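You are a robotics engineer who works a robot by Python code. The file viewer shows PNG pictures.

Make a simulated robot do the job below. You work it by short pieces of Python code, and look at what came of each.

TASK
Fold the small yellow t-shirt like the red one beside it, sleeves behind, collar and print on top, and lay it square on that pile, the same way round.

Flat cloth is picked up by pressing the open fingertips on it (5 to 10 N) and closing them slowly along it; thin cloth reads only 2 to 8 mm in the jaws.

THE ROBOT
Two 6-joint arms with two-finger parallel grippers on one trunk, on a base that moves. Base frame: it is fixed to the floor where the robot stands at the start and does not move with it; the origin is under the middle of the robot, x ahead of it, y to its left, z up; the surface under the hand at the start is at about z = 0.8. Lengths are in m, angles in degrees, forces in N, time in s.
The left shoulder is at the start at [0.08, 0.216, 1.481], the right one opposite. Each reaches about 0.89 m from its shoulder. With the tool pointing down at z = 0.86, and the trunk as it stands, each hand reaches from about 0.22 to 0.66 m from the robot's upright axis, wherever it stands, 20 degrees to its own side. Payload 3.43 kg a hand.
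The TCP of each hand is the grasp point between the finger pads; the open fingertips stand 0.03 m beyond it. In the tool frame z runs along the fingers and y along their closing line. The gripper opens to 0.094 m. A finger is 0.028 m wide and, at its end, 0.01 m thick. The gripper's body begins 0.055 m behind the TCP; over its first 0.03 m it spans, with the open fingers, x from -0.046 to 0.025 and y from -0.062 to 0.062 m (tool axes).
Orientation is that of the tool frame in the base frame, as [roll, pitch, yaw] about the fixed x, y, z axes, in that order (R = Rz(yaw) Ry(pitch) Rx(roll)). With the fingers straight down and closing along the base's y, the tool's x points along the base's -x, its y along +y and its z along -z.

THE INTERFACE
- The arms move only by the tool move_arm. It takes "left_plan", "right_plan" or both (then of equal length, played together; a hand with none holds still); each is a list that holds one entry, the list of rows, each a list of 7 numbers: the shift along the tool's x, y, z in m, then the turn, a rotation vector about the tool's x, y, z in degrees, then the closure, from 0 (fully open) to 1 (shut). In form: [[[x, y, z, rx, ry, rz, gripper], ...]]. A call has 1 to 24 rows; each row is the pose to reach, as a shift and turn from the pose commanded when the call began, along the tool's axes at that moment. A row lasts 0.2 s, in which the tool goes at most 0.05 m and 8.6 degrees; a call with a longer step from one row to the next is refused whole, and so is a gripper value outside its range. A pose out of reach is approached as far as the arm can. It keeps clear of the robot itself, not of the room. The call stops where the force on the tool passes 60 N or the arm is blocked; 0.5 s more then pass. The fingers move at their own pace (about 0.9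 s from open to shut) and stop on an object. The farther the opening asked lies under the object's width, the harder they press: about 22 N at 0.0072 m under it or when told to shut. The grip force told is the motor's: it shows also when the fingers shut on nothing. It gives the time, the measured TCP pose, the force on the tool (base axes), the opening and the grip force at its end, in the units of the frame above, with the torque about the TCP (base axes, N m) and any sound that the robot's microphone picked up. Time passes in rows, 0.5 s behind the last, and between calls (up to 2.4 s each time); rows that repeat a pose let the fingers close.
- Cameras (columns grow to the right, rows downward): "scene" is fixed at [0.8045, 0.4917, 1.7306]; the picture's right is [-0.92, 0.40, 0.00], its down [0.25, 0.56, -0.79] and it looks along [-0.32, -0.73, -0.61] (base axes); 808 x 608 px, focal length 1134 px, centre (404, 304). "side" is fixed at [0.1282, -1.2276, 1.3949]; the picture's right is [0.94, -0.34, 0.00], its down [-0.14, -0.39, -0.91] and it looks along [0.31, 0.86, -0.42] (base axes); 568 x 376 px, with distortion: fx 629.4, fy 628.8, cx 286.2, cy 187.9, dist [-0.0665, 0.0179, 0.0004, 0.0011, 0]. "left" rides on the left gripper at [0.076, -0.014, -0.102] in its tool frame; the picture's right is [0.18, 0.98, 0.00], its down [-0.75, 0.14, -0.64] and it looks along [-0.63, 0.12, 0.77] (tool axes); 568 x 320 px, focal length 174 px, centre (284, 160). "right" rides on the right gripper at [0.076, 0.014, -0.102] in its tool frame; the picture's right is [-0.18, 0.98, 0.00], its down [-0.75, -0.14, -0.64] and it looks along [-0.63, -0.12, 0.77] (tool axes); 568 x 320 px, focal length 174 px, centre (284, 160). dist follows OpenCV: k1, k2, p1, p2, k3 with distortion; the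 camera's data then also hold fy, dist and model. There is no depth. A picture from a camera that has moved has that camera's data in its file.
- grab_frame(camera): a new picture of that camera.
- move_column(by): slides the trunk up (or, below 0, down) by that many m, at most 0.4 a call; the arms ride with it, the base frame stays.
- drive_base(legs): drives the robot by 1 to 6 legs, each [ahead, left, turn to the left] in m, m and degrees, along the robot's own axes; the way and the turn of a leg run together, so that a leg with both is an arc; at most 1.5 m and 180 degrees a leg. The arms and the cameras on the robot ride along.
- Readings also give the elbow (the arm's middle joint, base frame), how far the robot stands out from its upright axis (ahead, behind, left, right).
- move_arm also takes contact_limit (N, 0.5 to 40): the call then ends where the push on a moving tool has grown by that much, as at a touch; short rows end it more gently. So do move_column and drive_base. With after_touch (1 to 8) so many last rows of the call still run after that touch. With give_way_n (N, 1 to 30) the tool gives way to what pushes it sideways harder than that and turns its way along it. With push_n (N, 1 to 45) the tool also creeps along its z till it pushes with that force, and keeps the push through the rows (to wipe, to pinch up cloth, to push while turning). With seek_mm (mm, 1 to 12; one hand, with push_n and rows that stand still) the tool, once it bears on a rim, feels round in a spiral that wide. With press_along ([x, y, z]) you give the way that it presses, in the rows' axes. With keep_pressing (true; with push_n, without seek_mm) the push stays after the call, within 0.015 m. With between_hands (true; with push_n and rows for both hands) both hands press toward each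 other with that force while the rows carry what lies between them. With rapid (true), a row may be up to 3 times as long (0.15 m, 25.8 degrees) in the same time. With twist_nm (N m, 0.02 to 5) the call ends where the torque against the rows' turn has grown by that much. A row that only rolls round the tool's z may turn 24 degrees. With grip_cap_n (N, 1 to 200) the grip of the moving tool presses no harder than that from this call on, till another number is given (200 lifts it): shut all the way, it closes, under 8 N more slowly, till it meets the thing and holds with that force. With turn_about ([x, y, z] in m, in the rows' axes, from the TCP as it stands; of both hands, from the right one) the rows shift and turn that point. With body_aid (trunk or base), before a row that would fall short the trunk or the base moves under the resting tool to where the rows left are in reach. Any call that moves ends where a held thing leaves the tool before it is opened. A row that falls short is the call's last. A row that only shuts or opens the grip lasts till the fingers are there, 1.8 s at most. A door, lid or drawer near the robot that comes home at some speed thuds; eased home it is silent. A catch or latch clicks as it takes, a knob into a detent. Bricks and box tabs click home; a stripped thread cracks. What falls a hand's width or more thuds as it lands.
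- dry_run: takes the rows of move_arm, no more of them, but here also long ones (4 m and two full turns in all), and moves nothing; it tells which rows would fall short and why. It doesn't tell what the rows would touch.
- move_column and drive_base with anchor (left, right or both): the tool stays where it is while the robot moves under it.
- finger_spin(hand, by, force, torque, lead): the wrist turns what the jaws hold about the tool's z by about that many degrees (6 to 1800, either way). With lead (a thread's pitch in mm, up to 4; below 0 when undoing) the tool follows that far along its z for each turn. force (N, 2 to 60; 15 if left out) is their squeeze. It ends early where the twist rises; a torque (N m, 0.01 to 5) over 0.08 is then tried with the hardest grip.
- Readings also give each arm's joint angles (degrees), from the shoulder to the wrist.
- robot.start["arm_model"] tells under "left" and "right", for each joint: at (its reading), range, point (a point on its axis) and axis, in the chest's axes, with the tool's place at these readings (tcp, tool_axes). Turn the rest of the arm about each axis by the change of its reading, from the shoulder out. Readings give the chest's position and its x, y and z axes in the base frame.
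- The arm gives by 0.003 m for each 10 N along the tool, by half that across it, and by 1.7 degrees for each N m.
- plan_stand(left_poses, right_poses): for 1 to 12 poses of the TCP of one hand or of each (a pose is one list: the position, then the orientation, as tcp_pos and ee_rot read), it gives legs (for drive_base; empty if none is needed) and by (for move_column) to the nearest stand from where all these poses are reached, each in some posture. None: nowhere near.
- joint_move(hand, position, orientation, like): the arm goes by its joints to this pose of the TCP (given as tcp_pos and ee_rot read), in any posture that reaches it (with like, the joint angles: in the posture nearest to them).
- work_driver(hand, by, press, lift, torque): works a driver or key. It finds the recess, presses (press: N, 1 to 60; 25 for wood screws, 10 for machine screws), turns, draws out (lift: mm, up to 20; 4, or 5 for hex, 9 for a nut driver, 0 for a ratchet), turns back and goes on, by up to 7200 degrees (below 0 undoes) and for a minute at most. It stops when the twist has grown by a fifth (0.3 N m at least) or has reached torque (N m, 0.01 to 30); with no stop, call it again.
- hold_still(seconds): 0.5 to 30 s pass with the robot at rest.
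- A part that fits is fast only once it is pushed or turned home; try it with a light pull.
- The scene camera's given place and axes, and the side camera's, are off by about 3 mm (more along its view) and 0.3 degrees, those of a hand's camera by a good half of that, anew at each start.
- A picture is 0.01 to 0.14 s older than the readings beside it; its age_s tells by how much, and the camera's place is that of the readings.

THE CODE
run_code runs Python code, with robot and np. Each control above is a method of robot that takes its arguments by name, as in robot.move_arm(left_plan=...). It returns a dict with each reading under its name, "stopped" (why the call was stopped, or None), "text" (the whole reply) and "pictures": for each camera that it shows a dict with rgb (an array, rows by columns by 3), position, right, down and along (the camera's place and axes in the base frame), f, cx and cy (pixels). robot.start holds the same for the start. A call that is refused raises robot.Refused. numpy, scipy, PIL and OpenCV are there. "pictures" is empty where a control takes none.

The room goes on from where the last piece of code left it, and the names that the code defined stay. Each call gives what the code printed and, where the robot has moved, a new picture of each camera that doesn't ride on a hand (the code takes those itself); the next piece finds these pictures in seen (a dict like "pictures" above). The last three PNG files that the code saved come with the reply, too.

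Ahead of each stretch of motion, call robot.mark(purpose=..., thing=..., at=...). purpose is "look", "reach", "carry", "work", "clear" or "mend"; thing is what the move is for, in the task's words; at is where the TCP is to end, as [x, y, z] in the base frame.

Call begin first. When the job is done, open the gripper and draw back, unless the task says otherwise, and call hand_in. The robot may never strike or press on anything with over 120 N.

Request:
begin()

```text
The code runs in /workdir/runs/start0.
time_s: 0.0
left_tcp_pos: [0.5757, -0.0474, 1.1148]
left_ee_rot: [-180.0, -0.1, 180.0]
left_contact_force: [0.0, 0.0, 0.0]
left_wrist_torque: [0.0, 0.0, 0.0]
left_grip_width: 0.0941
left_finger_force: 0.1
left_joint angles: [-28.0, 39.0, 0.0, 75.4, 0.0, -114.5, 27.9]
left_elbow: [0.307, 0.095, 1.2229]
right_tcp_pos: [0.3423, -0.4436, 1.012]
right_ee_rot: [-180.0, 0.1, 179.9]
right_contact_force: [0.0, 0.0, 0.0]
right_wrist_torque: [0.0, 0.0, 0.0]
right_grip_width: 0.0941
right_finger_force: 0.1
right_joint angles: [41.1, 0.9, 0.0, 113.6, 0.1, -114.4, -41.0]
right_elbow: [0.112, -0.244, 1.12]
trunk travel left (down, up): [-0.813, 0.027]
robot x, y, heading: [-0.0015, -0.0019, 0.0]
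stands out: [0.63, 0.33, 0.31, 0.5]
chest position: [0.0003, -0.0002, 1.4812]
chest axes: [[1.0, 0.0, -0.0002], [0.0, 1.0, 0.0001], [0.0002, -0.0001, 1.0]]
at 0 s; pictures: scene, side
```

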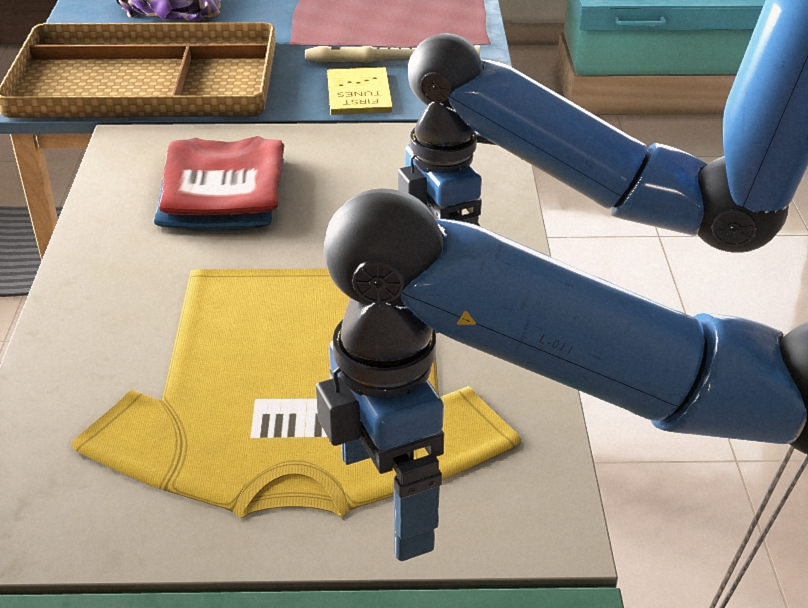

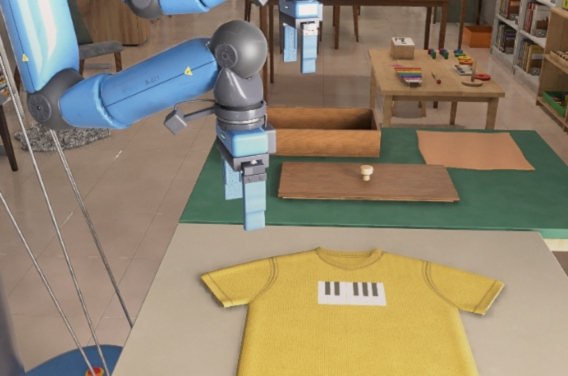

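```python
import numpy as np, cv2
from PIL import Image
print(robot.start.keys())
for k,v in robot.start.items():
    if k!='pictures': print(k, v)
P={}
for c in ['scene','side','left','right']:
    r=robot.grab_frame(camera=c)
    p=r['pictures'][c]; P[c]=p
    print(c,{k:v for k,v in p.items() if k!='rgb'})
def save(name,img,s=1):
    im=Image.fromarray(img)
    if s!=1: im=im.resize((int(im.width*s),int(im.height*s)),Image.LANCZOS)
    im.save(name)
save('scene.png',P['scene']['rgb'],2)
save('left.png',P['left']['rgb'],2)
save('right.png',P['right']['rgb'],2)
```

```text
dict_keys(['stopped', 'text', 'time_s', 'left_tcp_pos', 'left_ee_rot', 'left_contact_force', 'left_wrist_torque', 'left_grip_width', 'left_finger_force', 'left_joint angles', 'left_elbow', 'right_tcp_pos', 'right_ee_rot', 'right_contact_force', 'right_wrist_torque', 'right_grip_width', 'right_finger_force', 'right_joint angles', 'right_elbow', 'trunk travel left (down, up)', 'robot x, y, heading', 'stands out', 'chest position', 'chest axes', 'pictures', 'arm_model'])
stopped None
text time_s: 0.0
left_tcp_pos: [0.5757, -0.0474, 1.1148]
left_ee_rot: [-180.0, -0.1, 180.0]
left_contact_force: [0.0, 0.0, 0.0]
left_wrist_torque: [0.0, 0.0, 0.0]
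left_grip_width: 0.0941
left_finger_force: 0.1
left_joint angles: [-28.0, 39.0, 0.0, 75.4, 0.0, -114.5, 27.9]
left_elbow: [0.307, 0.095, 1.2229]
right_tcp_pos: [0.3423, -0.4436, 1.012]
right_ee_rot: [-180.0, 0.1, 179.9]
right_contact_force: [0.0, 0.0, 0.0]
right_wrist_torque: [0.0, 0.0, 0.0]
right_grip_width: 0.0941
right_finger_force: 0.1
right_joint angles: [41.1, 0.9, 0.0, 113.6, 0.1, -114.4, -41.0]
right_elbow: [0.112, -0.244, 1.12]
trunk travel left (down, up): [-0.813, 0.027]
robot x, y, heading: [-0.0015, -0.0019, 0.0]
stands out: [0.63, 0.33, 0.31, 0.5]
chest position: [0.0003, -0.0002, 1.4812]
chest axes: [[1.0, 0.0, -0.0002], [0.0, 1.0, 0.0001], [0.0002, -0.0001, 1.0]]
time_s 0.0
left_tcp_pos [0.5757, -0.0474, 1.1148]
left_ee_rot [-180.0, -0.1, 180.0]
left_contact_force [0.0, 0.0, 0.0]
left_wrist_torque [0.0, 0.0, 0.0]
left_grip_width 0.0941
left_finger_force 0.1
left_joint angles [-28.0, 39.0, 0.0, 75.4, 0.0, -114.5, 27.9]
left_elbow [0.307, 0.095, 1.2229]
right_tcp_pos [0.3423, -0.4436, 1.012]
right_ee_rot [-180.0, 0.1, 179.9]
right_contact_force [0.0, 0.0, 0.0]
right_wrist_torque [0.0, 0.0, 0.0]
right_grip_width 0.0941
right_finger_force 0.1
right_joint angles [41.1, 0.9, 0.0, 113.6, 0.1, -114.4, -41.0]
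right_elbow [0.112, -0.244, 1.12]
trunk travel left (down, up) [-0.813, 0.027]
robot x, y, heading [-0.0015, -0.0019, 0.0]
stands out [0.63, 0.33, 0.31, 0.5]
chest position [0.0003, -0.0002, 1.4812]
chest axes [[1.0, 0.0, -0.0002], [0.0, 1.0, 0.0001], [0.0002, -0.0001, 1.0]]
arm_model {'left': {'at': [-27.95, 38.95, 0.0, 75.42, 0.01, -114.46, 27.92], 'range': [[-107.0, 107.0], [-66.0, 124.0], [0.0, 0.0], [2.0, 147.0], [-164.0, 164.0], [-115.0, 115.0], [-172.0, 172.0]], 'point': [[0.0797, 0.2158, 0.1021], [0.0797, 0.2158, 0.0002], [0.1401, 0.1837, -0.0843], [0.3064, 0.0955, -0.2583], [0.4017, 0.0449, -0.2501], [0.5754, -0.0473, -0.1609], [0.5753, -0.0472, -0.2309]], 'axis': [[-0.0002, 0.0001, 1.0], [-0.4687, -0.8833, 0.0], [0.0, 0.0, 0.0], [-0.4687, -0.8833, 0.0], [-0.8045, 0.4269, -0.4129], [-0.4688, -0.8833, 0.0001], [0.0011, -0.0004, 1.0]], 'slides': [False, False, False, False, False, False, False], 'tcp': [0.5752, -0.0472, -0.3659], 'tool_axes': [[-1.0, 0.0007, 0.0011], [0.0007, 1.0, 0.0004], [-0.0011, 0.0004, -1.0]]}, 'right': {'at': [41.09, 0.88, 0.0, 113.57, 0.14, -114.36, -40.98], 'range': [[-107.0, 107.0], [-66.0, 124.0], [0.0, 0.0], [2.0, 147.0], [-164.0, 164.0], [-115.0, 115.0], [-172.0, 172.0]], 'point': [[0.0797, -0.2155, 0.1021], [0.0797, -0.2155, 0.0002], [0.081, -0.2166, -0.1085], [0.1118, -0.2435, -0.3616], [0.1931, -0.3144, -0.3532], [0.3413, -0.4435, -0.2638], [0.3415, -0.4435, -0.3338]], 'axis': [[0.0002, -0.0001, -1.0], [-0.6572, -0.7537, -0.0001], [0.0, 0.0, 0.0], [-0.6572, -0.7537, -0.0001], [0.6861, -0.5982, 0.414], [-0.6564, -0.7544, -0.0023], [0.0028, 0.0006, -1.0]], 'slides': [False, False, False, False, False, False, False], 'tcp': [0.3418, -0.4434, -0.4688], 'tool_axes': [[-1.0, 0.0009, -0.0028], [0.0009, 1.0, 0.0006], [0.0028, 0.0006, -1.0]]}}
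scene {'position': array([0.8045, 0.4917, 1.7306]), 'right': array([-0.916 ,  0.4011,  0.    ]), 'down': array([ 0.2451,  0.5597, -0.7916]), 'along': array([-0.3175, -0.7252, -0.611 ]), 'f': 1134.5, 'cx': 404.0, 'cy': 304.0, 'age_s': 0.035}
side {'position': array([ 0.1282, -1.2276,  1.3949]), 'right': array([ 0.9417, -0.3366,  0.    ]), 'down': array([-0.1404, -0.3927, -0.9089]), 'along': array([ 0.3059,  0.8559, -0.4171]), 'f': 629.4, 'cx': 286.2, 'cy': 187.9, 'fy': 628.8, 'dist': array([-0.0665,  0.0179,  0.0004,  0.0011,  0.    ]), 'model': 'radial', 'age_s': 0.034}
left {'position': array([ 0.4999, -0.0618,  1.217 ]), 'right': array([-0.1826,  0.9832,  0.001 ]), 'down': array([0.755 , 0.1396, 0.6407]), 'along': array([ 0.6298,  0.1178, -0.7678]), 'f': 174.2, 'cx': 284.0, 'cy': 160.0, 'age_s': 0.033}
right {'position': array([ 0.267 , -0.4293,  1.1145]), 'right': array([0.1858, 0.9826, 0.0011]), 'down': array([ 0.7521, -0.1429,  0.6434]), 'along': array([ 0.6324, -0.1188, -0.7656]), 'f': 174.2, 'cx': 284.0, 'cy': 160.0, 'age_s': 0.026}
at 0 s; pictures: scene.png, left.png, right.png
```

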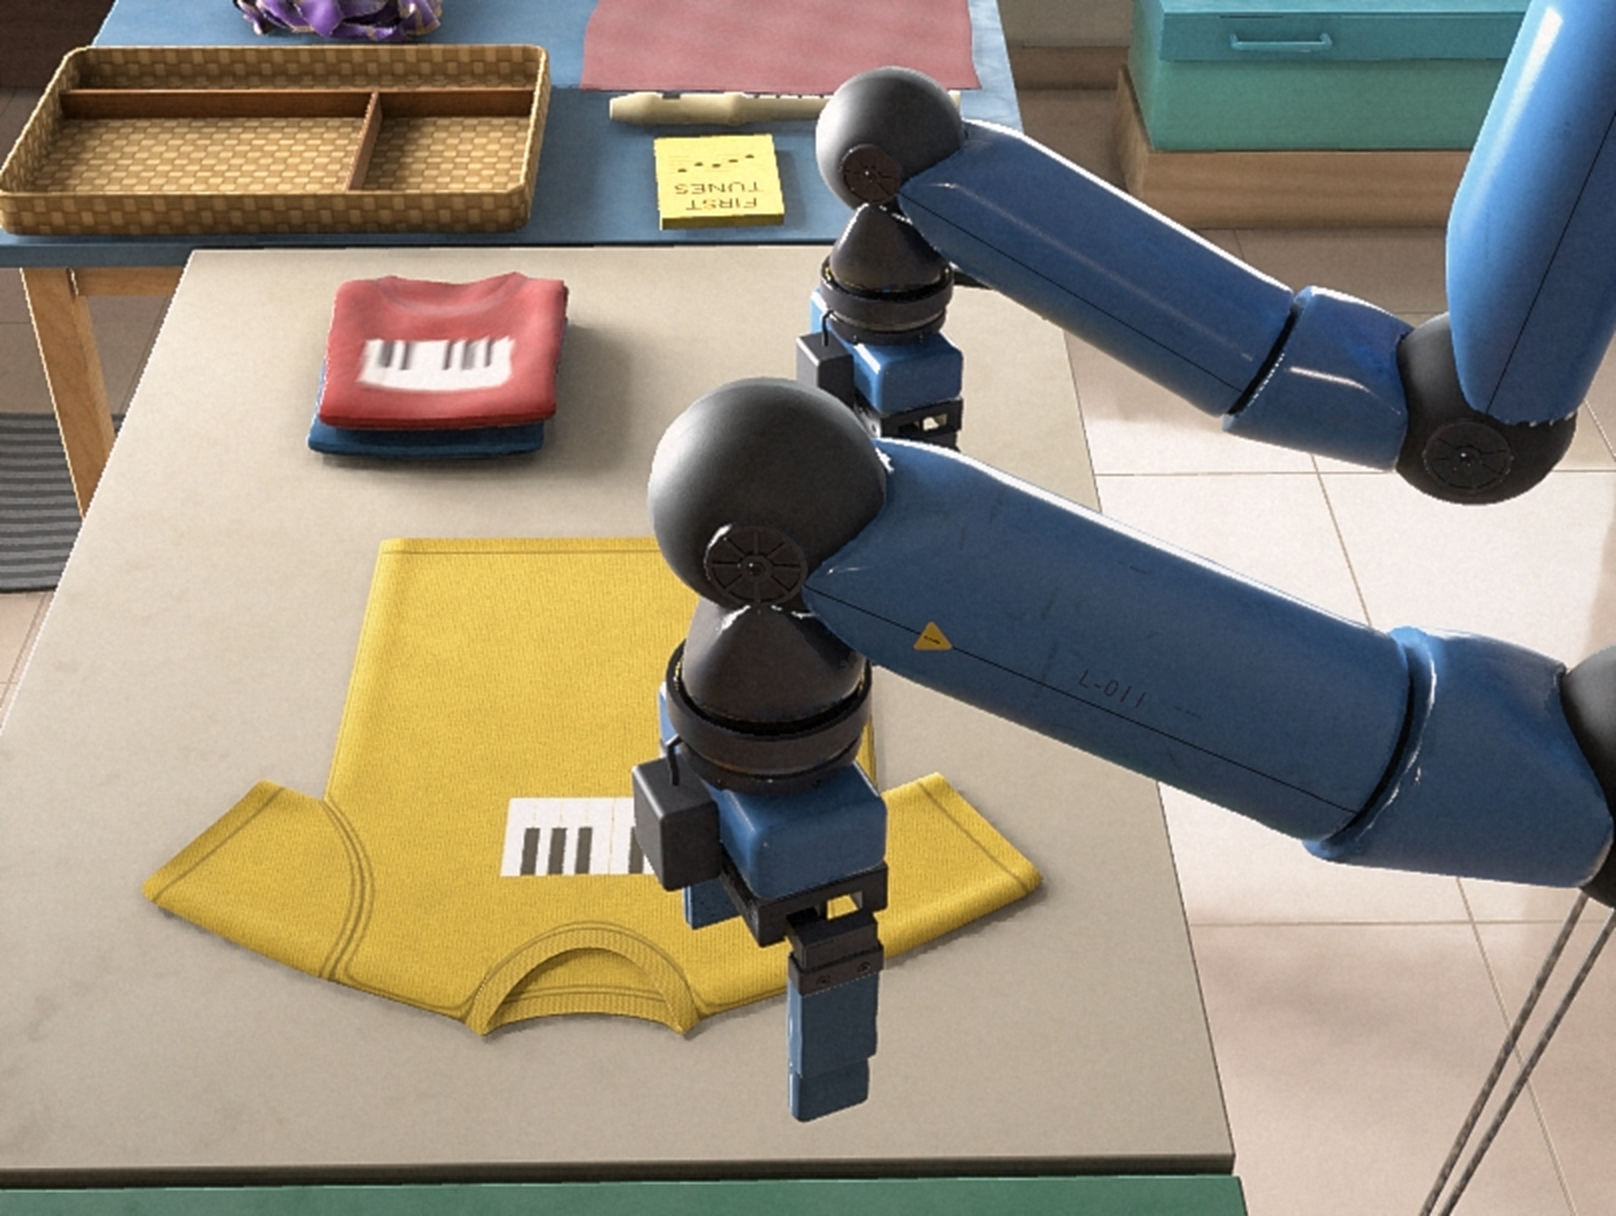

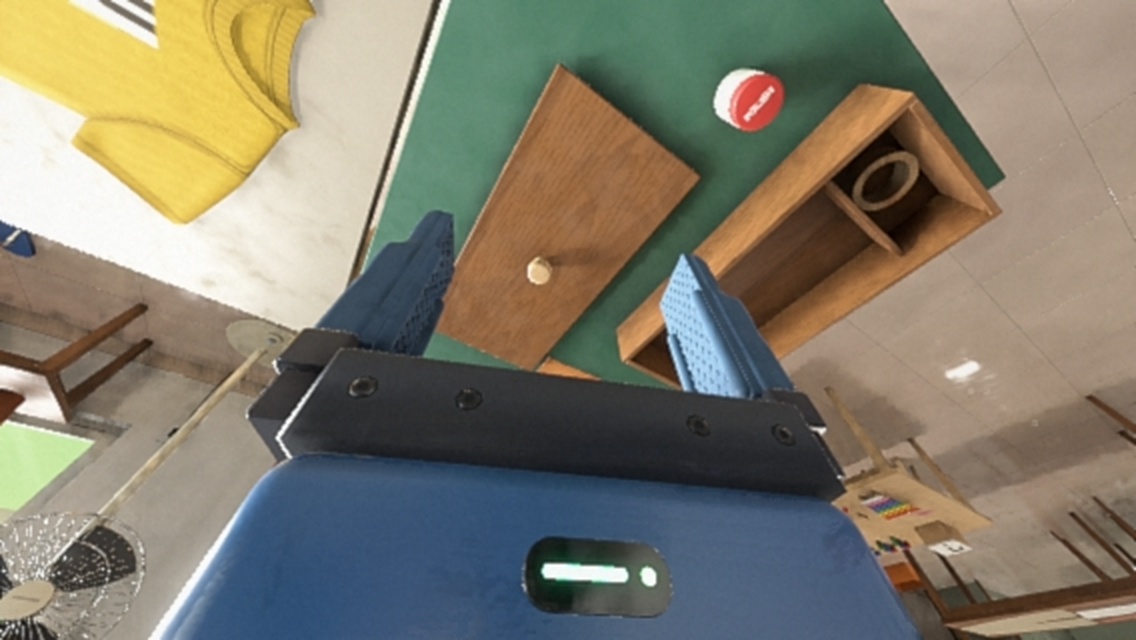

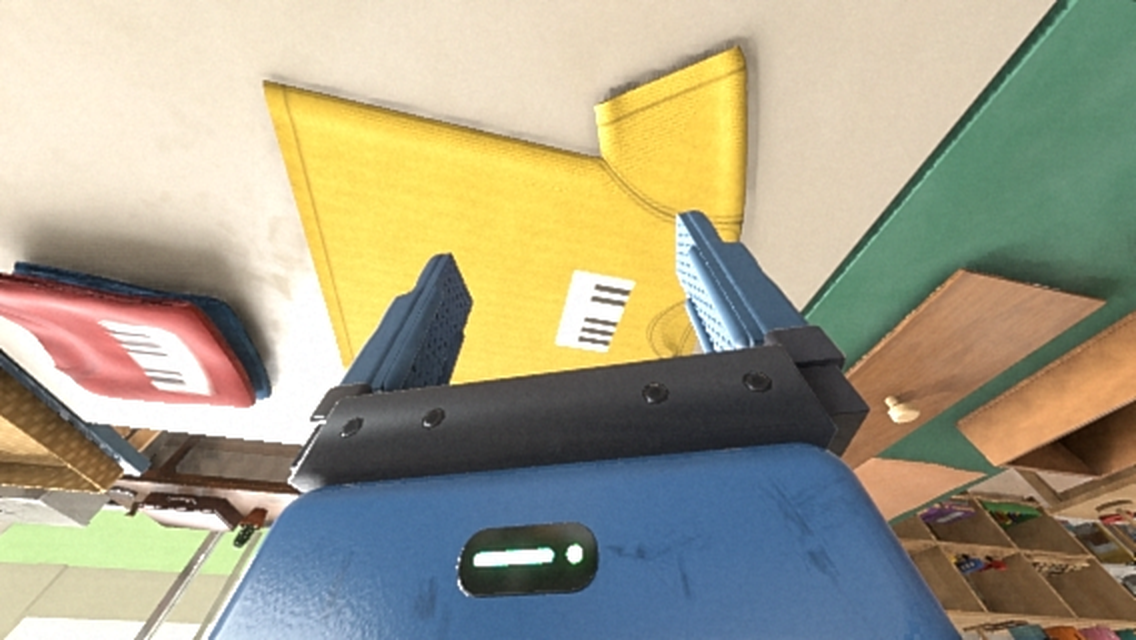

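```python
def ray(p,u,v):
    if 'dist' in p and p['dist'] is not None:
        K=np.array([[p['f'],0,p['cx']],[0,p.get('fy',p['f']),p['cy']],[0,0,1]])
        x,y=cv2.undistortPoints(np.array([[[u,v]]],float),K,np.array(p['dist'],float))[0,0]
    else:
        x,y=(u-p['cx'])/p['f'],(v-p['cy'])/p['f']
    d=np.array(p['along'])+x*np.array(p['right'])+y*np.array(p['down'])
    return np.array(p['position']),d/np.linalg.norm(d)
def onz(p,u,v,z=0.8):
    o,d=ray(p,u,v); return o+d*(z-o[2])/d[2]
def proj(p,X):
    X=np.asarray(X,float)-np.array(p['position'])
    zc=X@np.array(p['along']); x=X@np.array(p['right'])/zc; y=X@np.array(p['down'])/zc
    if 'dist' in p and p['dist'] is not None:
        k1,k2,p1,p2,k3=p['dist']; r2=x*x+y*y; k=1+k1*r2+k2*r2*r2+k3*r2**3
        x,y=x*k+2*p1*x*y+p2*(r2+2*x*x), y*k+p1*(r2+2*y*y)+2*p2*x*y
    u=p['cx']+p['f']*x; v=p['cy']+p.get('fy',p['f'])*y
    u=np.where(zc>0,u,-1e4)
    return u,v
def tri(obs):
    A=np.zeros((3,3));b=np.zeros(3)
    for p,u,v in obs:
        o,d=ray(p,u,v); M=np.eye(3)-np.outer(d,d); A+=M; b+=M@o
    X=np.linalg.solve(A,b)
    return X,[float(np.linalg.norm(np.cross(X-ray(p,u,v)[0],ray(p,u,v)[1]))) for p,u,v in obs]
S=P['scene']
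for n,(u,v) in dict(t1=(191,251),t2=(1234,1157),t3=(0,1168),t4=(1099,500),t5=(0,732),hemfar=(383,540),pitfar=(326,798),cuff1=(263,781),cuff2=(143,890),sh=(325,977),neck1=(483,1036),neck2=(689,1036),cuff3=(938,772),cuff4=(1043,882)).items():
    print(n,onz(S,u/2,v/2).round(4))
R_=P['right'];L_=P['left'];D=P['side']
print(tri([(S,938/2,772/2),(R_,596/2,105/2),(D,224,307)]))
print(tri([(S,1043/2,882/2),(R_,741/2,44/2),(D,200.5,276)]))
print(tri([(S,143/2,890/2),(L_,183/2,224/2),(D,505,282)]))
print(tri([(S,263/2,781/2),(L_,73/2,143/2),(D,483,315)]))
save('side.png',P['side']['rgb'],3)
```

```text
t1 [ 0.5998 -1.2728  0.8   ]
t2 [ 0.3057 -0.1049  0.8   ]
t3 [ 0.8843 -0.3506  0.8   ]
t4 [ 0.0795 -0.6452  0.8   ]
t5 [ 0.8359 -0.6995  0.8   ]
hemfar [ 0.5616 -0.8031  0.8   ]
pitfar [ 0.6638 -0.5574  0.8   ]
cuff1 [ 0.6953 -0.5879  0.8   ]
cuff2 [ 0.7801 -0.5226  0.8   ]
sh [ 0.7005 -0.4135  0.8   ]
neck1 [ 0.6331 -0.337   0.8   ]
neck2 [ 0.5313 -0.2924  0.8   ]
cuff3 [ 0.3139 -0.4299  0.8   ]
cuff4 [ 0.3004 -0.3197  0.8   ]
(array([ 0.31564291, -0.41835478,  0.80915807]), [0.003936127222630508, 0.001831344859030364, 0.0028169392145290214])
(array([ 0.29996585, -0.31350957,  0.80599557]), [0.003692781892193642, 0.0020067940379732137, 0.001704923603475609])
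(array([ 0.77821818, -0.50883191,  0.80580488]), [0.005480661449320077, 0.007234372524572164, 0.0023066493126962175])
(array([ 0.69244459, -0.5736709 ,  0.80608194]), [0.00614319625686109, 0.003562014876940173, 0.003014492635769972])
at 0 s; pictures: side.png
```

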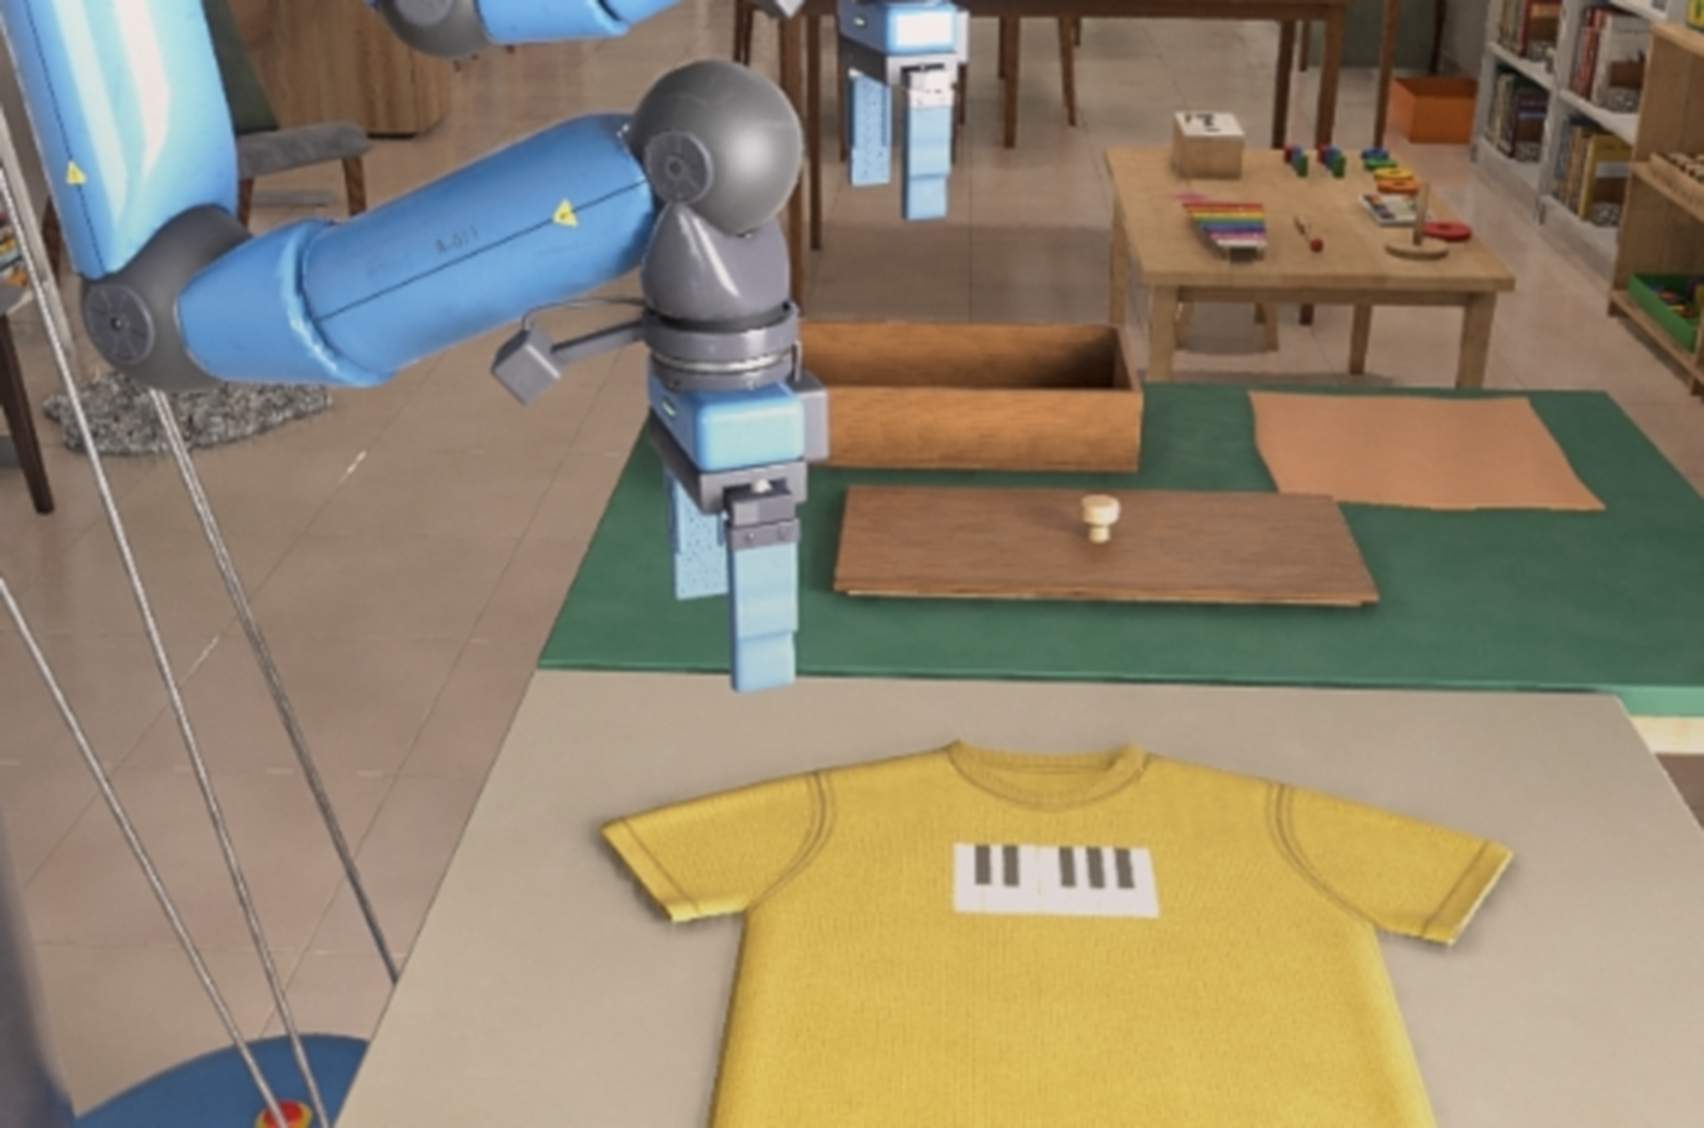

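```python
TH=np.radians(-23.0)
EA=np.array([np.cos(TH),np.sin(TH),0]); EB=np.array([-np.sin(TH),np.cos(TH),0]); EZ=np.array([0,0,1.])
def W(a,b,z): return a*EA+b*EB+z*EZ
def T(X): X=np.asarray(X); return np.array([X@EA,X@EB,X[2]])
def ortho(p,z=0.805,a0=0.28,a1=1.1,b0=-1.0,b1=0.08,res=0.001,grid=0.05):
    # picture: up=+a (away from robot), left=+b
    aa=np.arange(a1,a0,-res); bb=np.arange(b1,b0,-res)
    B,A=np.meshgrid(bb,aa)
    X=A[...,None]*EA+B[...,None]*EB+z*EZ
    u,v=proj(p,X)
    img=cv2.remap(np.ascontiguousarray(p['rgb']),u.astype(np.float32),v.astype(np.float32),cv2.INTER_CUBIC)
    if grid:
        ov=img.copy()
        for a in np.arange(np.ceil(a0/grid)*grid,a1,grid):
            r=int(round((a1-a)/res)); cv2.line(ov,(0,r),(img.shape[1],r),(0,255,255),1)
        for b in np.arange(np.ceil(b0/grid)*grid,b1,grid):
            c=int(round((b1-b)/res)); cv2.line(ov,(c,0),(c,img.shape[0]),(0,255,255),1)
        img=cv2.addWeighted(ov,0.3,img,0.7,0)
        for a in np.arange(np.ceil(a0/grid)*grid,a1,grid):
            r=int(round((a1-a)/res)); cv2.putText(img,'%.2f'%a,(2,r-2),0,0.4,(255,0,0),1)
        for b in np.arange(np.ceil(b0/grid)*grid,b1,grid):
            c=int(round((b1-b)/res)); cv2.putText(img,'%.2f'%b,(c+1,12),0,0.38,(255,0,0),1)
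    return img
save('o1.png',ortho(S,res=0.0008)); save('o2.png',ortho(R_,res=0.0008)); 
save('pile.png',S['rgb'][120:245,135:305],8)
```

```text
at 0 s; pictures: o1.png, o2.png, pile.png
```

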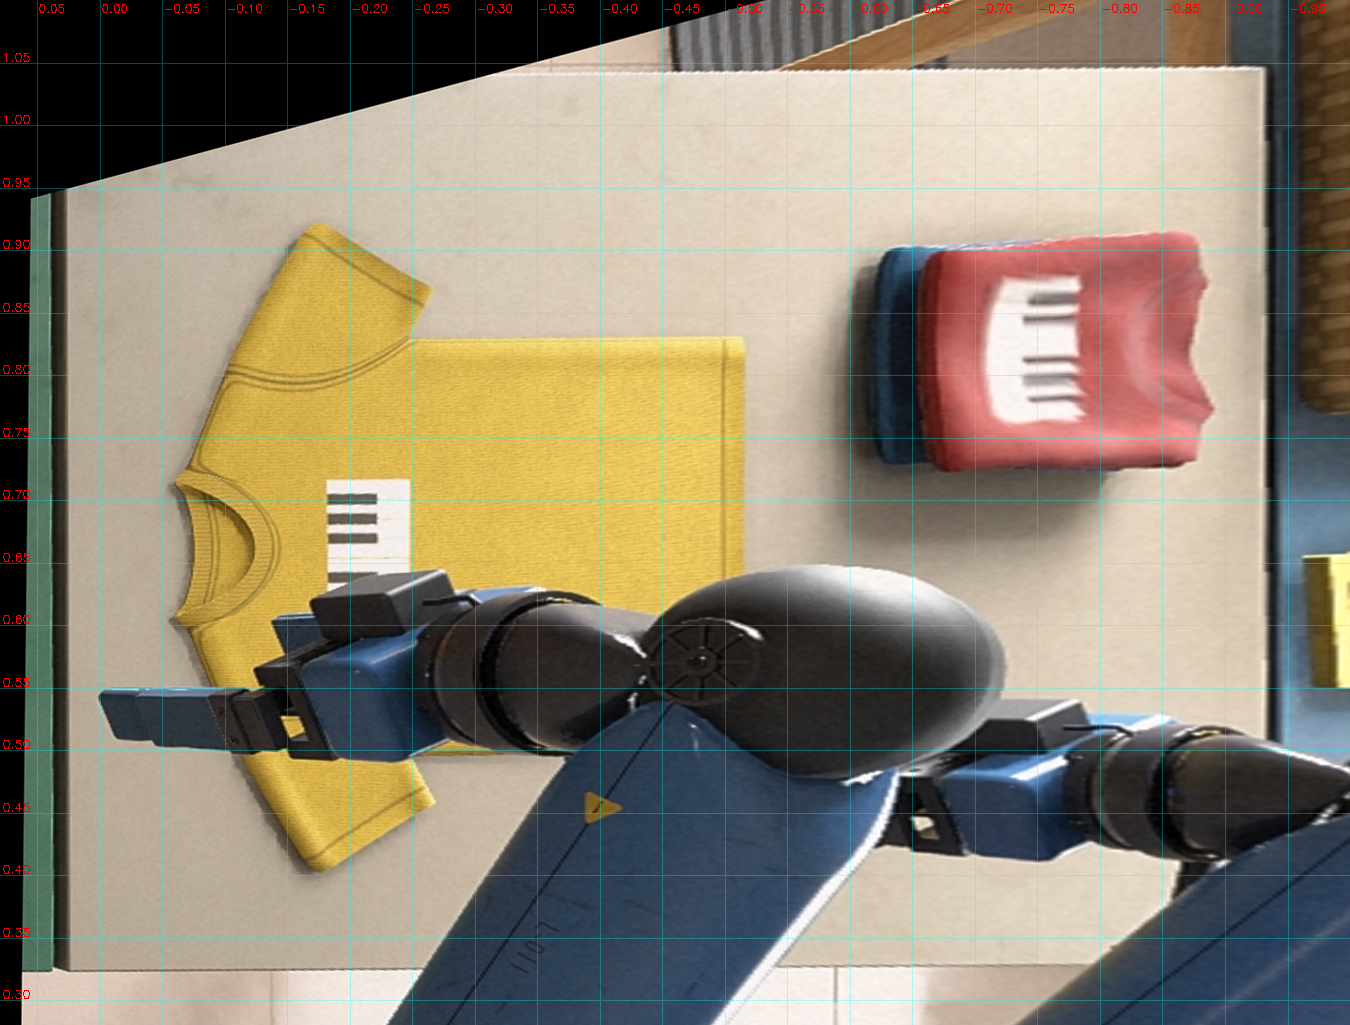

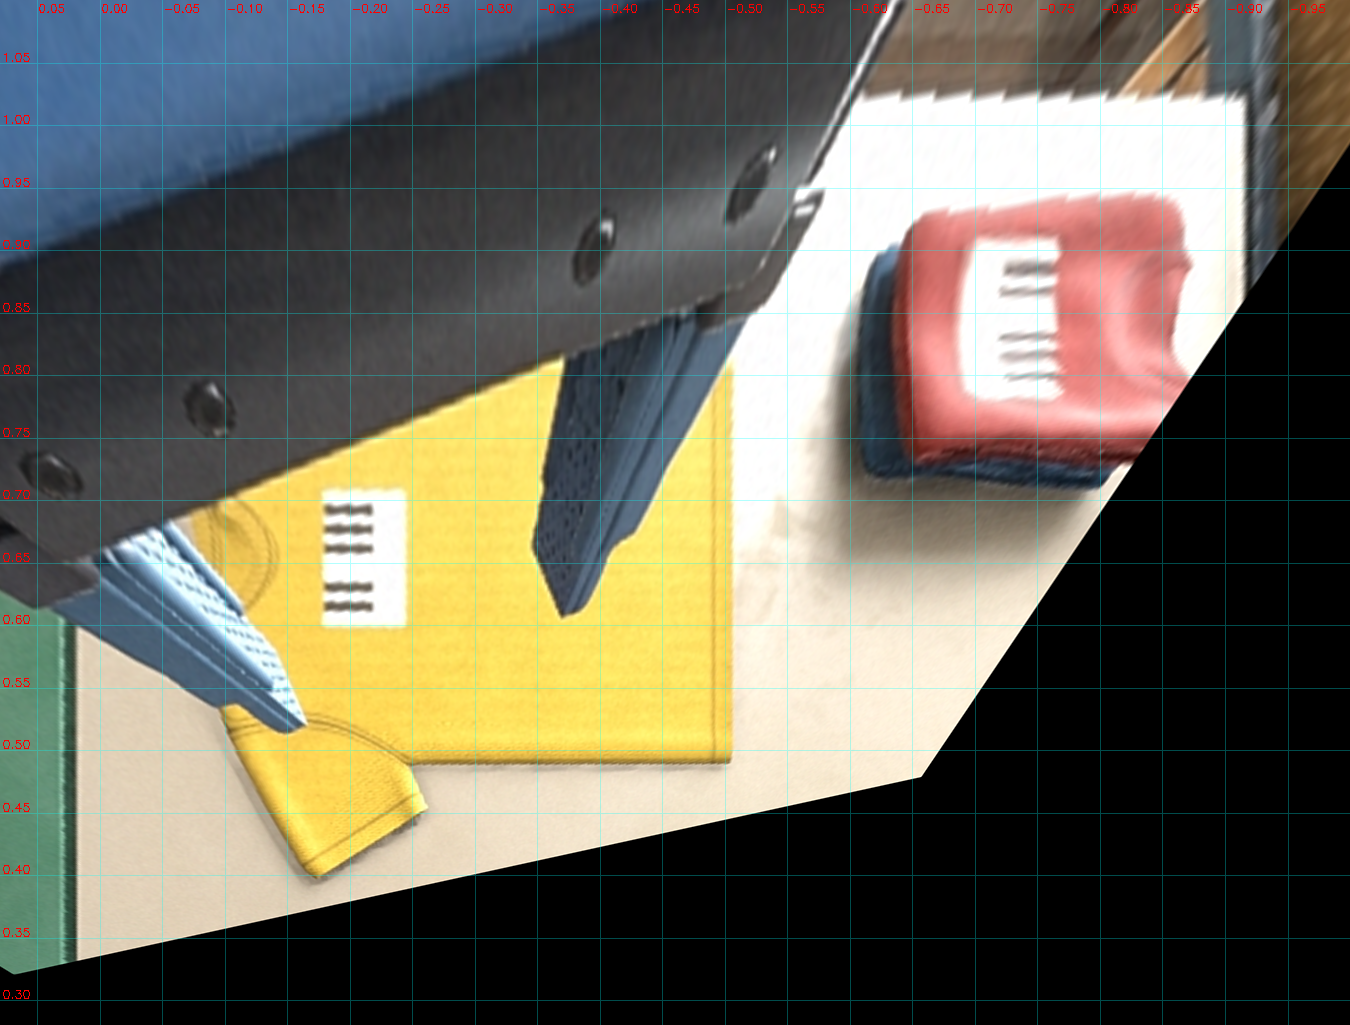

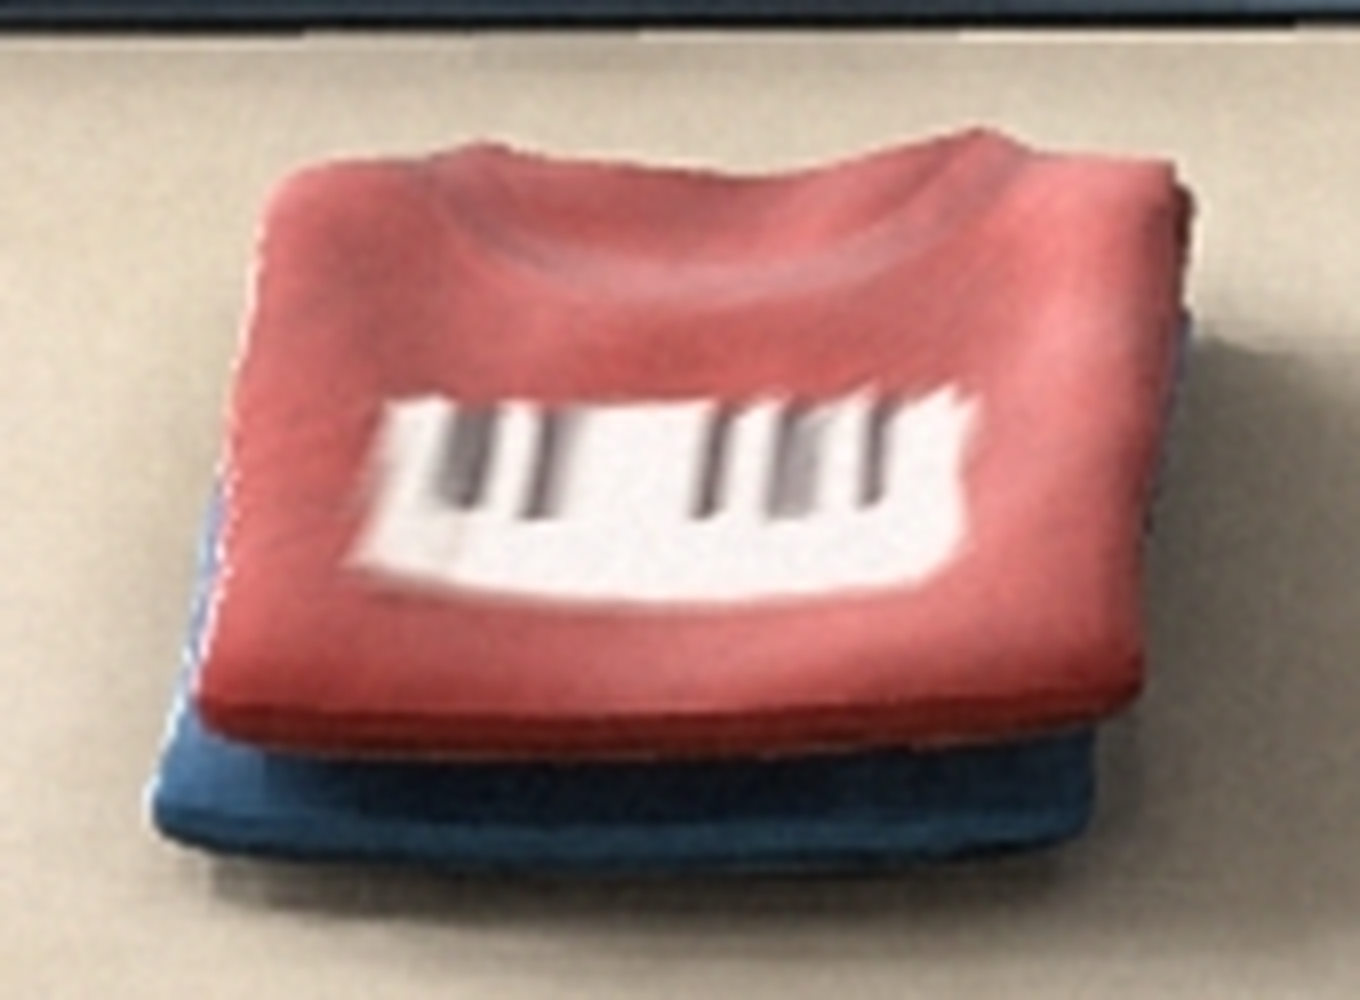

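```python
from scipy.spatial.transform import Rotation as Rot
from scipy.optimize import least_squares
def o2w(px,py,z=0.805,res=0.0008,a1=1.1,b1=0.08): return W(a1-py*res,b1-px*res,z)
def tri_o(pS,pR):
    u1,v1=proj(S,o2w(*pS)); u2,v2=proj(R_,o2w(*pR))
    X,e=tri([(S,float(u1),float(v1)),(R_,float(u2),float(v2))]); return T(X).round(4),np.round(e,4)
print('yellow print',tri_o((327,480),(322,490)),tri_o((410,479),(406,489)))
print('red print',tri_o((1080,276),(1060,237)),tri_o((1084,418),(1062,398)),tri_o((995,420),(965,398)),tri_o((1003,279),(975,238)))
print('red neck',tri_o((1209,281),(1192,264)))
for z in (0.84,0.85):
  print(z,[T(onz(S,135+u/8,120+v/8,z)).round(3) for u,v in [(200,700),(1142,680),(1175,165),(285,170),(485,142),(985,128)]])
print('blue',[T(onz(S,135+u/8,120+v/8,0.815)).round(3) for u,v in [(152,810),(1092,810)]])
for z in (0.15,0.25,0.35):
  print(z,[onz(D,u/3,v/3,z).round(3) for u,v in [(75,1120),(180,1065),(320,1035),(365,1040)]])
save('sc.png',S['rgb'][370:540,50:370],5)
save('rc.png',R_['rgb'][10:130,280:400],8)
AM=robot.start['arm_model']
def fk(h,q,full=False):
    m=AM[h]; R=np.eye(3); t=np.zeros(3); pts=[]
    for i in range(7):
        p=np.array(m['point'][i]); ax=np.array(m['axis'][i]); pts.append(R@p+t)
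        if np.linalg.norm(ax)<0.5: continue
        Ri=Rot.from_rotvec(ax/np.linalg.norm(ax)*np.radians(q[i]-m['at'][i])).as_matrix()
        t=R@(p-Ri@p)+t; R=R@Ri
    X=R@np.array(m['tcp'])+t; Rt=R@np.array(m['tool_axes']).T
    return (X,Rt,pts) if full else (X,Rt)
print(fk('left',[0,0,0,0,0,0,0],True)); print(fk('right',[0,0,0,0,0,0,0],True))
```

```text
yellow print (array([ 0.713 , -0.1783,  0.8047]), array([0.0038, 0.0038])) (array([ 0.7144, -0.2458,  0.8037]), array([0.0035, 0.0035]))
red print (array([ 0.8675, -0.7282,  0.8346]), array([0.0032, 0.0032])) (array([ 0.7594, -0.7422,  0.8273]), array([0.0039, 0.0039])) (array([ 0.7564, -0.666 ,  0.8308]), array([0.0047, 0.0047])) (array([ 0.8639, -0.6638,  0.837 ]), array([0.0038, 0.0038]))
red neck (array([ 0.8685, -0.8507,  0.8213]), array([0.0037, 0.0037]))
0.84 [array([ 0.885, -0.619,  0.84 ]), array([ 0.716, -0.624,  0.84 ]), array([ 0.724, -0.811,  0.84 ]), array([ 0.899, -0.811,  0.84 ]), array([ 0.861, -0.822,  0.84 ]), array([ 0.762, -0.827,  0.84 ])]
0.85 [array([ 0.881, -0.603,  0.85 ]), array([ 0.714, -0.608,  0.85 ]), array([ 0.722, -0.794,  0.85 ]), array([ 0.895, -0.794,  0.85 ]), array([ 0.858, -0.804,  0.85 ]), array([ 0.76 , -0.809,  0.85 ])]
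blue [array([ 0.898, -0.621,  0.815]), array([ 0.726, -0.619,  0.815])]
0.15 [array([-0.114,  0.361,  0.15 ]), array([-0.013,  0.414,  0.15 ]), array([0.126, 0.417, 0.15 ]), array([0.17 , 0.394, 0.15 ])]
0.25 [array([-0.095,  0.234,  0.25 ]), array([-0.002,  0.282,  0.25 ]), array([0.127, 0.285, 0.25 ]), array([0.166, 0.263, 0.25 ])]
0.35 [array([-0.075,  0.106,  0.35 ]), array([0.009, 0.15 , 0.35 ]), array([0.127, 0.153, 0.35 ]), array([0.163, 0.133, 0.35 ])]
(array([ 0.0798951 ,  0.21561236, -0.88477764]), array([[-1.00000077e+00,  1.34850699e-04,  3.88088902e-04],
       [ 1.35210706e-04,  1.00000029e+00, -2.06941905e-04],
       [-3.88396952e-04, -2.06119511e-04, -1.00000059e+00]]), [array([0.0797, 0.2158, 0.1021]), array([7.96976011e-02, 2.15789259e-01, 2.00000594e-04]), array([ 0.07976917,  0.21573335, -0.10851436]), array([ 0.11677408,  0.2157434 , -0.36217075]), array([ 0.07971848,  0.21570577, -0.46383968]), array([ 0.07982108,  0.21565593, -0.67977754]), array([ 0.07979418,  0.21569427, -0.74977766])])
(array([ 0.0797317, -0.2155124, -0.88481  ]), array([[-1.00000432e+00,  4.12815630e-05,  1.30085637e-04],
       [ 3.96002542e-05,  1.00000058e+00, -8.69120359e-06],
       [-1.30626008e-04, -1.12057927e-05, -1.00000409e+00]]), [array([ 0.0797, -0.2155,  0.1021]), array([ 7.96983227e-02, -2.15515905e-01,  2.00001255e-04]), array([ 0.07972964, -0.21550758, -0.10851333]), array([ 0.11672659, -0.21557814, -0.36221213]), array([ 0.07972327, -0.21559172, -0.46388717]), array([ 0.07975246, -0.2155005 , -0.67980938]), array([ 0.07979216, -0.21553016, -0.74980965])])
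at 0 s; pictures: sc.png, rc.png
```

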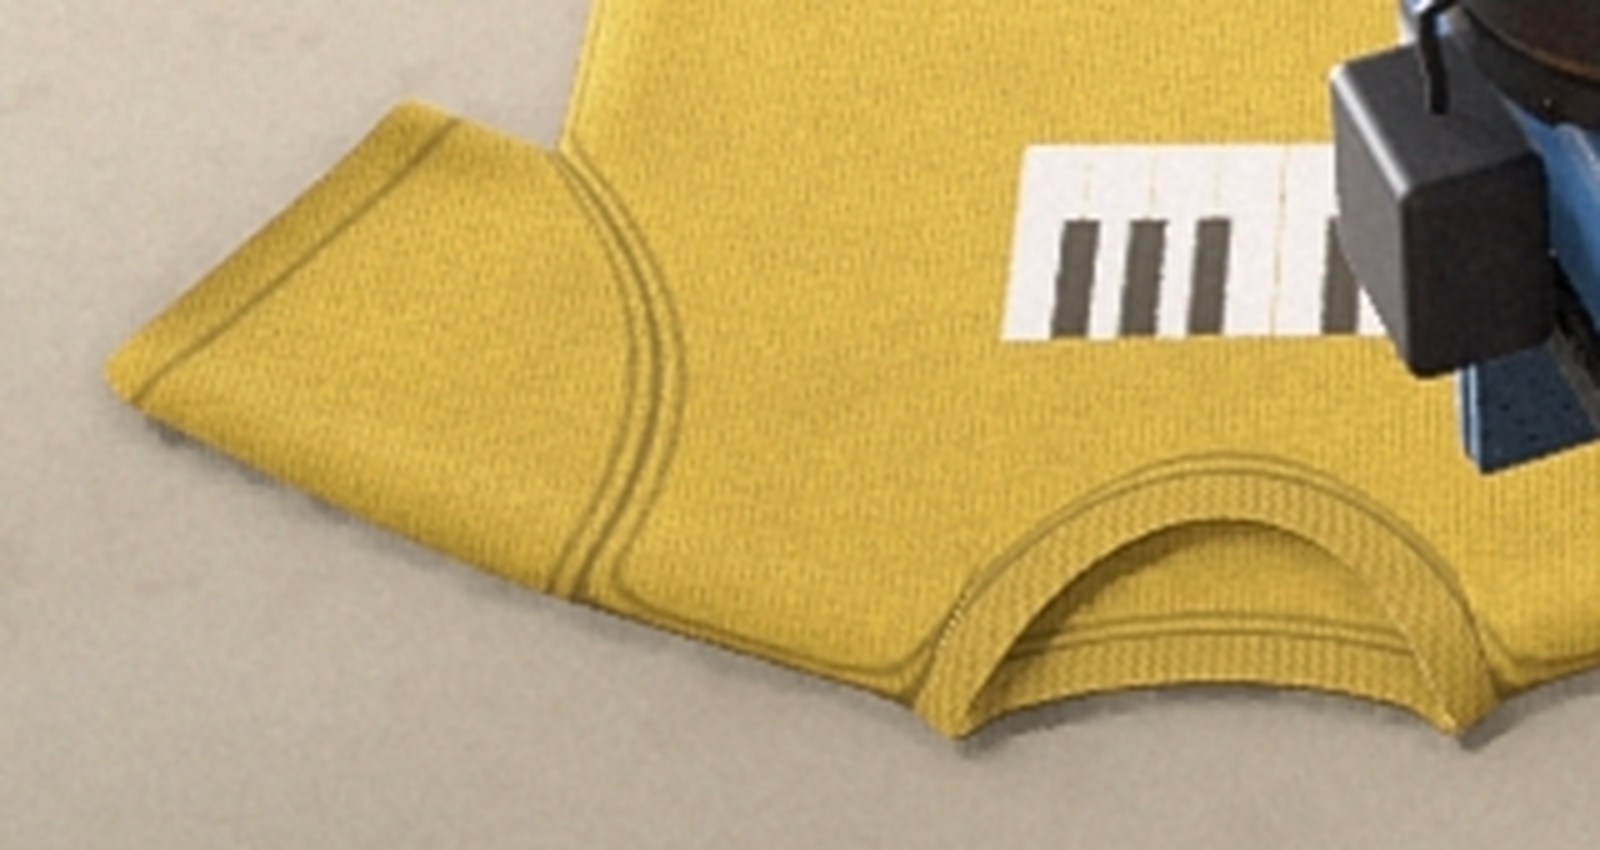

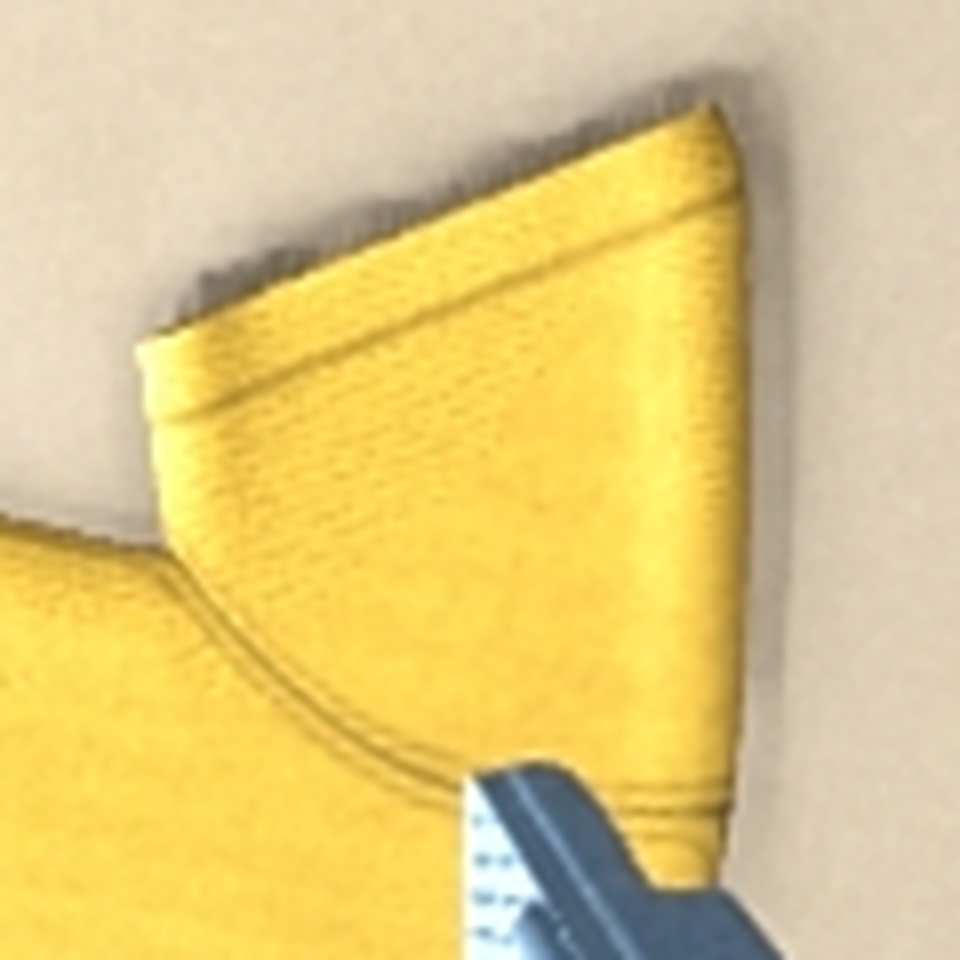

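```python
MT=np.c_[EA,EB,EZ]   # table axes -> base
def Rtool(yaw,tilt_a=0,tilt_b=0):
    """yaw: direction of the tool's x in table axes (deg from +a); tilt_a: fingers lean toward +a; tilt_b: toward +b"""
    x=np.array([np.cos(np.radians(yaw)),np.sin(np.radians(yaw)),0]); z=np.array([0,0,-1.]); R=np.c_[x,np.cross(z,x),z]
    return MT@Rot.from_rotvec(np.radians([tilt_b,-tilt_a,0])).as_matrix()@R
def tip(a,b,z,R): return (W(a,b,z)-0.03*R[:,2],R)
def eul(R): return Rot.from_matrix(R).as_euler('xyz',degrees=True)
def ik(h,pose,stand,q0=None):
    a,b,hd,zs=stand
    Rc=MT@Rot.from_euler('z',hd,degrees=True).as_matrix(); c=W(a,b,zs)
    X=Rc.T@(pose[0]-c); R=Rc.T@pose[1]
    idx=[0,1,3,4,5,6]; rg=np.array(AM[h]['range'])[idx]
    q0=np.array([0,30,60,0,-80,0.]) if q0 is None else np.clip(q0,rg[:,0]+.1,rg[:,1]-.1)
    def full(x): q=np.zeros(7); q[idx]=x; return q
    def f(x):
        Xf,Rf=fk(h,full(x)); return np.r_[(Xf-X),0.2*Rot.from_matrix(Rf.T@R).as_rotvec()]
    s=least_squares(f,q0,bounds=(rg[:,0],rg[:,1]),x_scale=50)
    pts=fk(h,full(s.x),True)[2]
    return s.x,np.linalg.norm(s.fun),T(Rc@pts[3]+c),T(Rc@pts[5]+c)
for zs in (1.26,1.31):
  print('zs',zs)
  q=None
  for a,z,t in [(0.749,0.87,0),(0.749,0.80,0),(0.752,0.9,12),(0.756,1.03,35),(0.76,1.16,55),(0.6,0.97,50),(0.5,0.86,45),(0.44,0.812,45),(0.40,0.83,40),(0.75,0.80,0)]:
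    q,e,el,wr=ik('left',tip(a,-0.105,z,Rtool(90,t)),(0.065,-0.298,0,zs),q); print(a,z,t,q.round(0),round(e,4),el.round(2),wr.round(2))
pl=[list(tip(0.749,-0.105,0.80,Rtool(90))[0])+list(eul(Rtool(90)))]
pr=[list(tip(0.749,-0.492,0.80,Rtool(-90))[0])+list(eul(Rtool(-90)))]
print(robot.plan_stand(left_poses=pl,right_poses=pr))
save('o3.png',ortho(D,a0=0.3,a1=1.0,b0=-0.45,b1=0.05,res=0.0006)); save('o4.png',ortho(L_,a0=0.3,a1=1.0,b0=-0.45,b1=0.05,res=0.0006))
```

```text
zs 1.26
0.749 0.87 0 [  -2.   47.   61.   -0. -108.  -88.] 0.0 [ 0.44 -0.09  1.04] [ 0.75 -0.11  1.11]
0.749 0.8 0 [ -2.  46.  51.  -0. -97. -88.] 0.0 [ 0.43 -0.09  1.03] [ 0.75 -0.11  1.04]
0.752 0.9 12 [  -2.   40.   79.   -1. -107.  -88.] 0.0 [ 0.41 -0.09  1.01] [ 0.7  -0.11  1.13]
0.756 1.03 35 [  -3.   38.  104.   -2. -107.  -88.] 0.0 [ 0.4  -0.09  1.  ] [ 0.62 -0.11  1.22]
0.76 1.16 55 [  -3.   42.  116.   -3. -103.  -89.] 0.0 [ 0.41 -0.1   1.01] [ 0.57 -0.11  1.29]
0.6 0.97 50 [ -5.   1. 139.  -4. -91. -87.] 0.0 [ 0.19 -0.09  0.9 ] [ 0.42 -0.11  1.12]
0.5 0.86 45 [ -7. -23. 141.  -5. -73. -84.] 0.0 [ 0.04 -0.07  0.91] [ 0.33 -0.11  1.03]
0.44 0.812 45 [-10. -37. 139.  -8. -58. -78.] 0.0 [-0.04 -0.05  0.95] [ 0.27 -0.11  0.98]
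0.4 0.83 40 [-12. -41. 146.  -9. -66. -77.] 0.0 [-0.06 -0.04  0.96] [ 0.25 -0.11  1.01]
0.75 0.8 0 [ -2.  46.  51.  -0. -97. -88.] 0.0 [ 0.43 -0.09  1.03] [ 0.75 -0.11  1.04]
zs 1.31
0.749 0.87 0 [  -2.   46.   55.   -0. -100.  -88.] 0.0 [ 0.43 -0.09  1.08] [ 0.75 -0.11  1.11]
0.749 0.8 0 [ -2.  47.  40.  -0. -87. -88.] 0.0 [ 0.43 -0.09  1.09] [ 0.75 -0.11  1.04]
0.752 0.9 12 [  -2.   38.   74.   -0. -100.  -88.] 0.0 [ 0.4  -0.09  1.05] [ 0.7  -0.11  1.13]
0.756 1.03 35 [  -3.   33.  102.   -2. -100.  -88.] 0.0 [ 0.37 -0.09  1.02] [ 0.62 -0.11  1.22]
0.76 1.16 55 [ -3.  35. 116.  -3. -96. -89.] 0.0 [ 0.38 -0.1   1.03] [ 0.57 -0.11  1.29]
0.6 0.97 50 [ -5.  -4. 134.  -4. -80. -86.] 0.0 [ 0.15 -0.08  0.95] [ 0.42 -0.11  1.12]
0.5 0.86 45 [ -7. -26. 133.  -5. -63. -83.] 0.0 [ 0.02 -0.07  0.97] [ 0.33 -0.11  1.03]
0.44 0.812 45 [-10. -37. 130.  -9. -49. -77.] 0.0 [-0.04 -0.05  1.  ] [ 0.27 -0.11  0.98]
0.4 0.83 40 [-12. -42. 137.  -9. -57. -75.] 0.0 [-0.06 -0.04  1.01] [ 0.25 -0.11  1.01]
0.75 0.8 0 [ -2.  47.  39.  -0. -87. -88.] 0.0 [ 0.44 -0.09  1.09] [ 0.75 -0.11  1.04]
{'stopped': None, 'text': 'legs: [[0.0, -0.45, 0.0], [0.0, 0.0, -15.0]]\nby: -0.2', 'legs': [[0.0, -0.45, 0.0], [0.0, 0.0, -15.0]], 'by': -0.2, 'pictures': {}}
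at 0 s; pictures: scene, side, o3.png, o4.png
```

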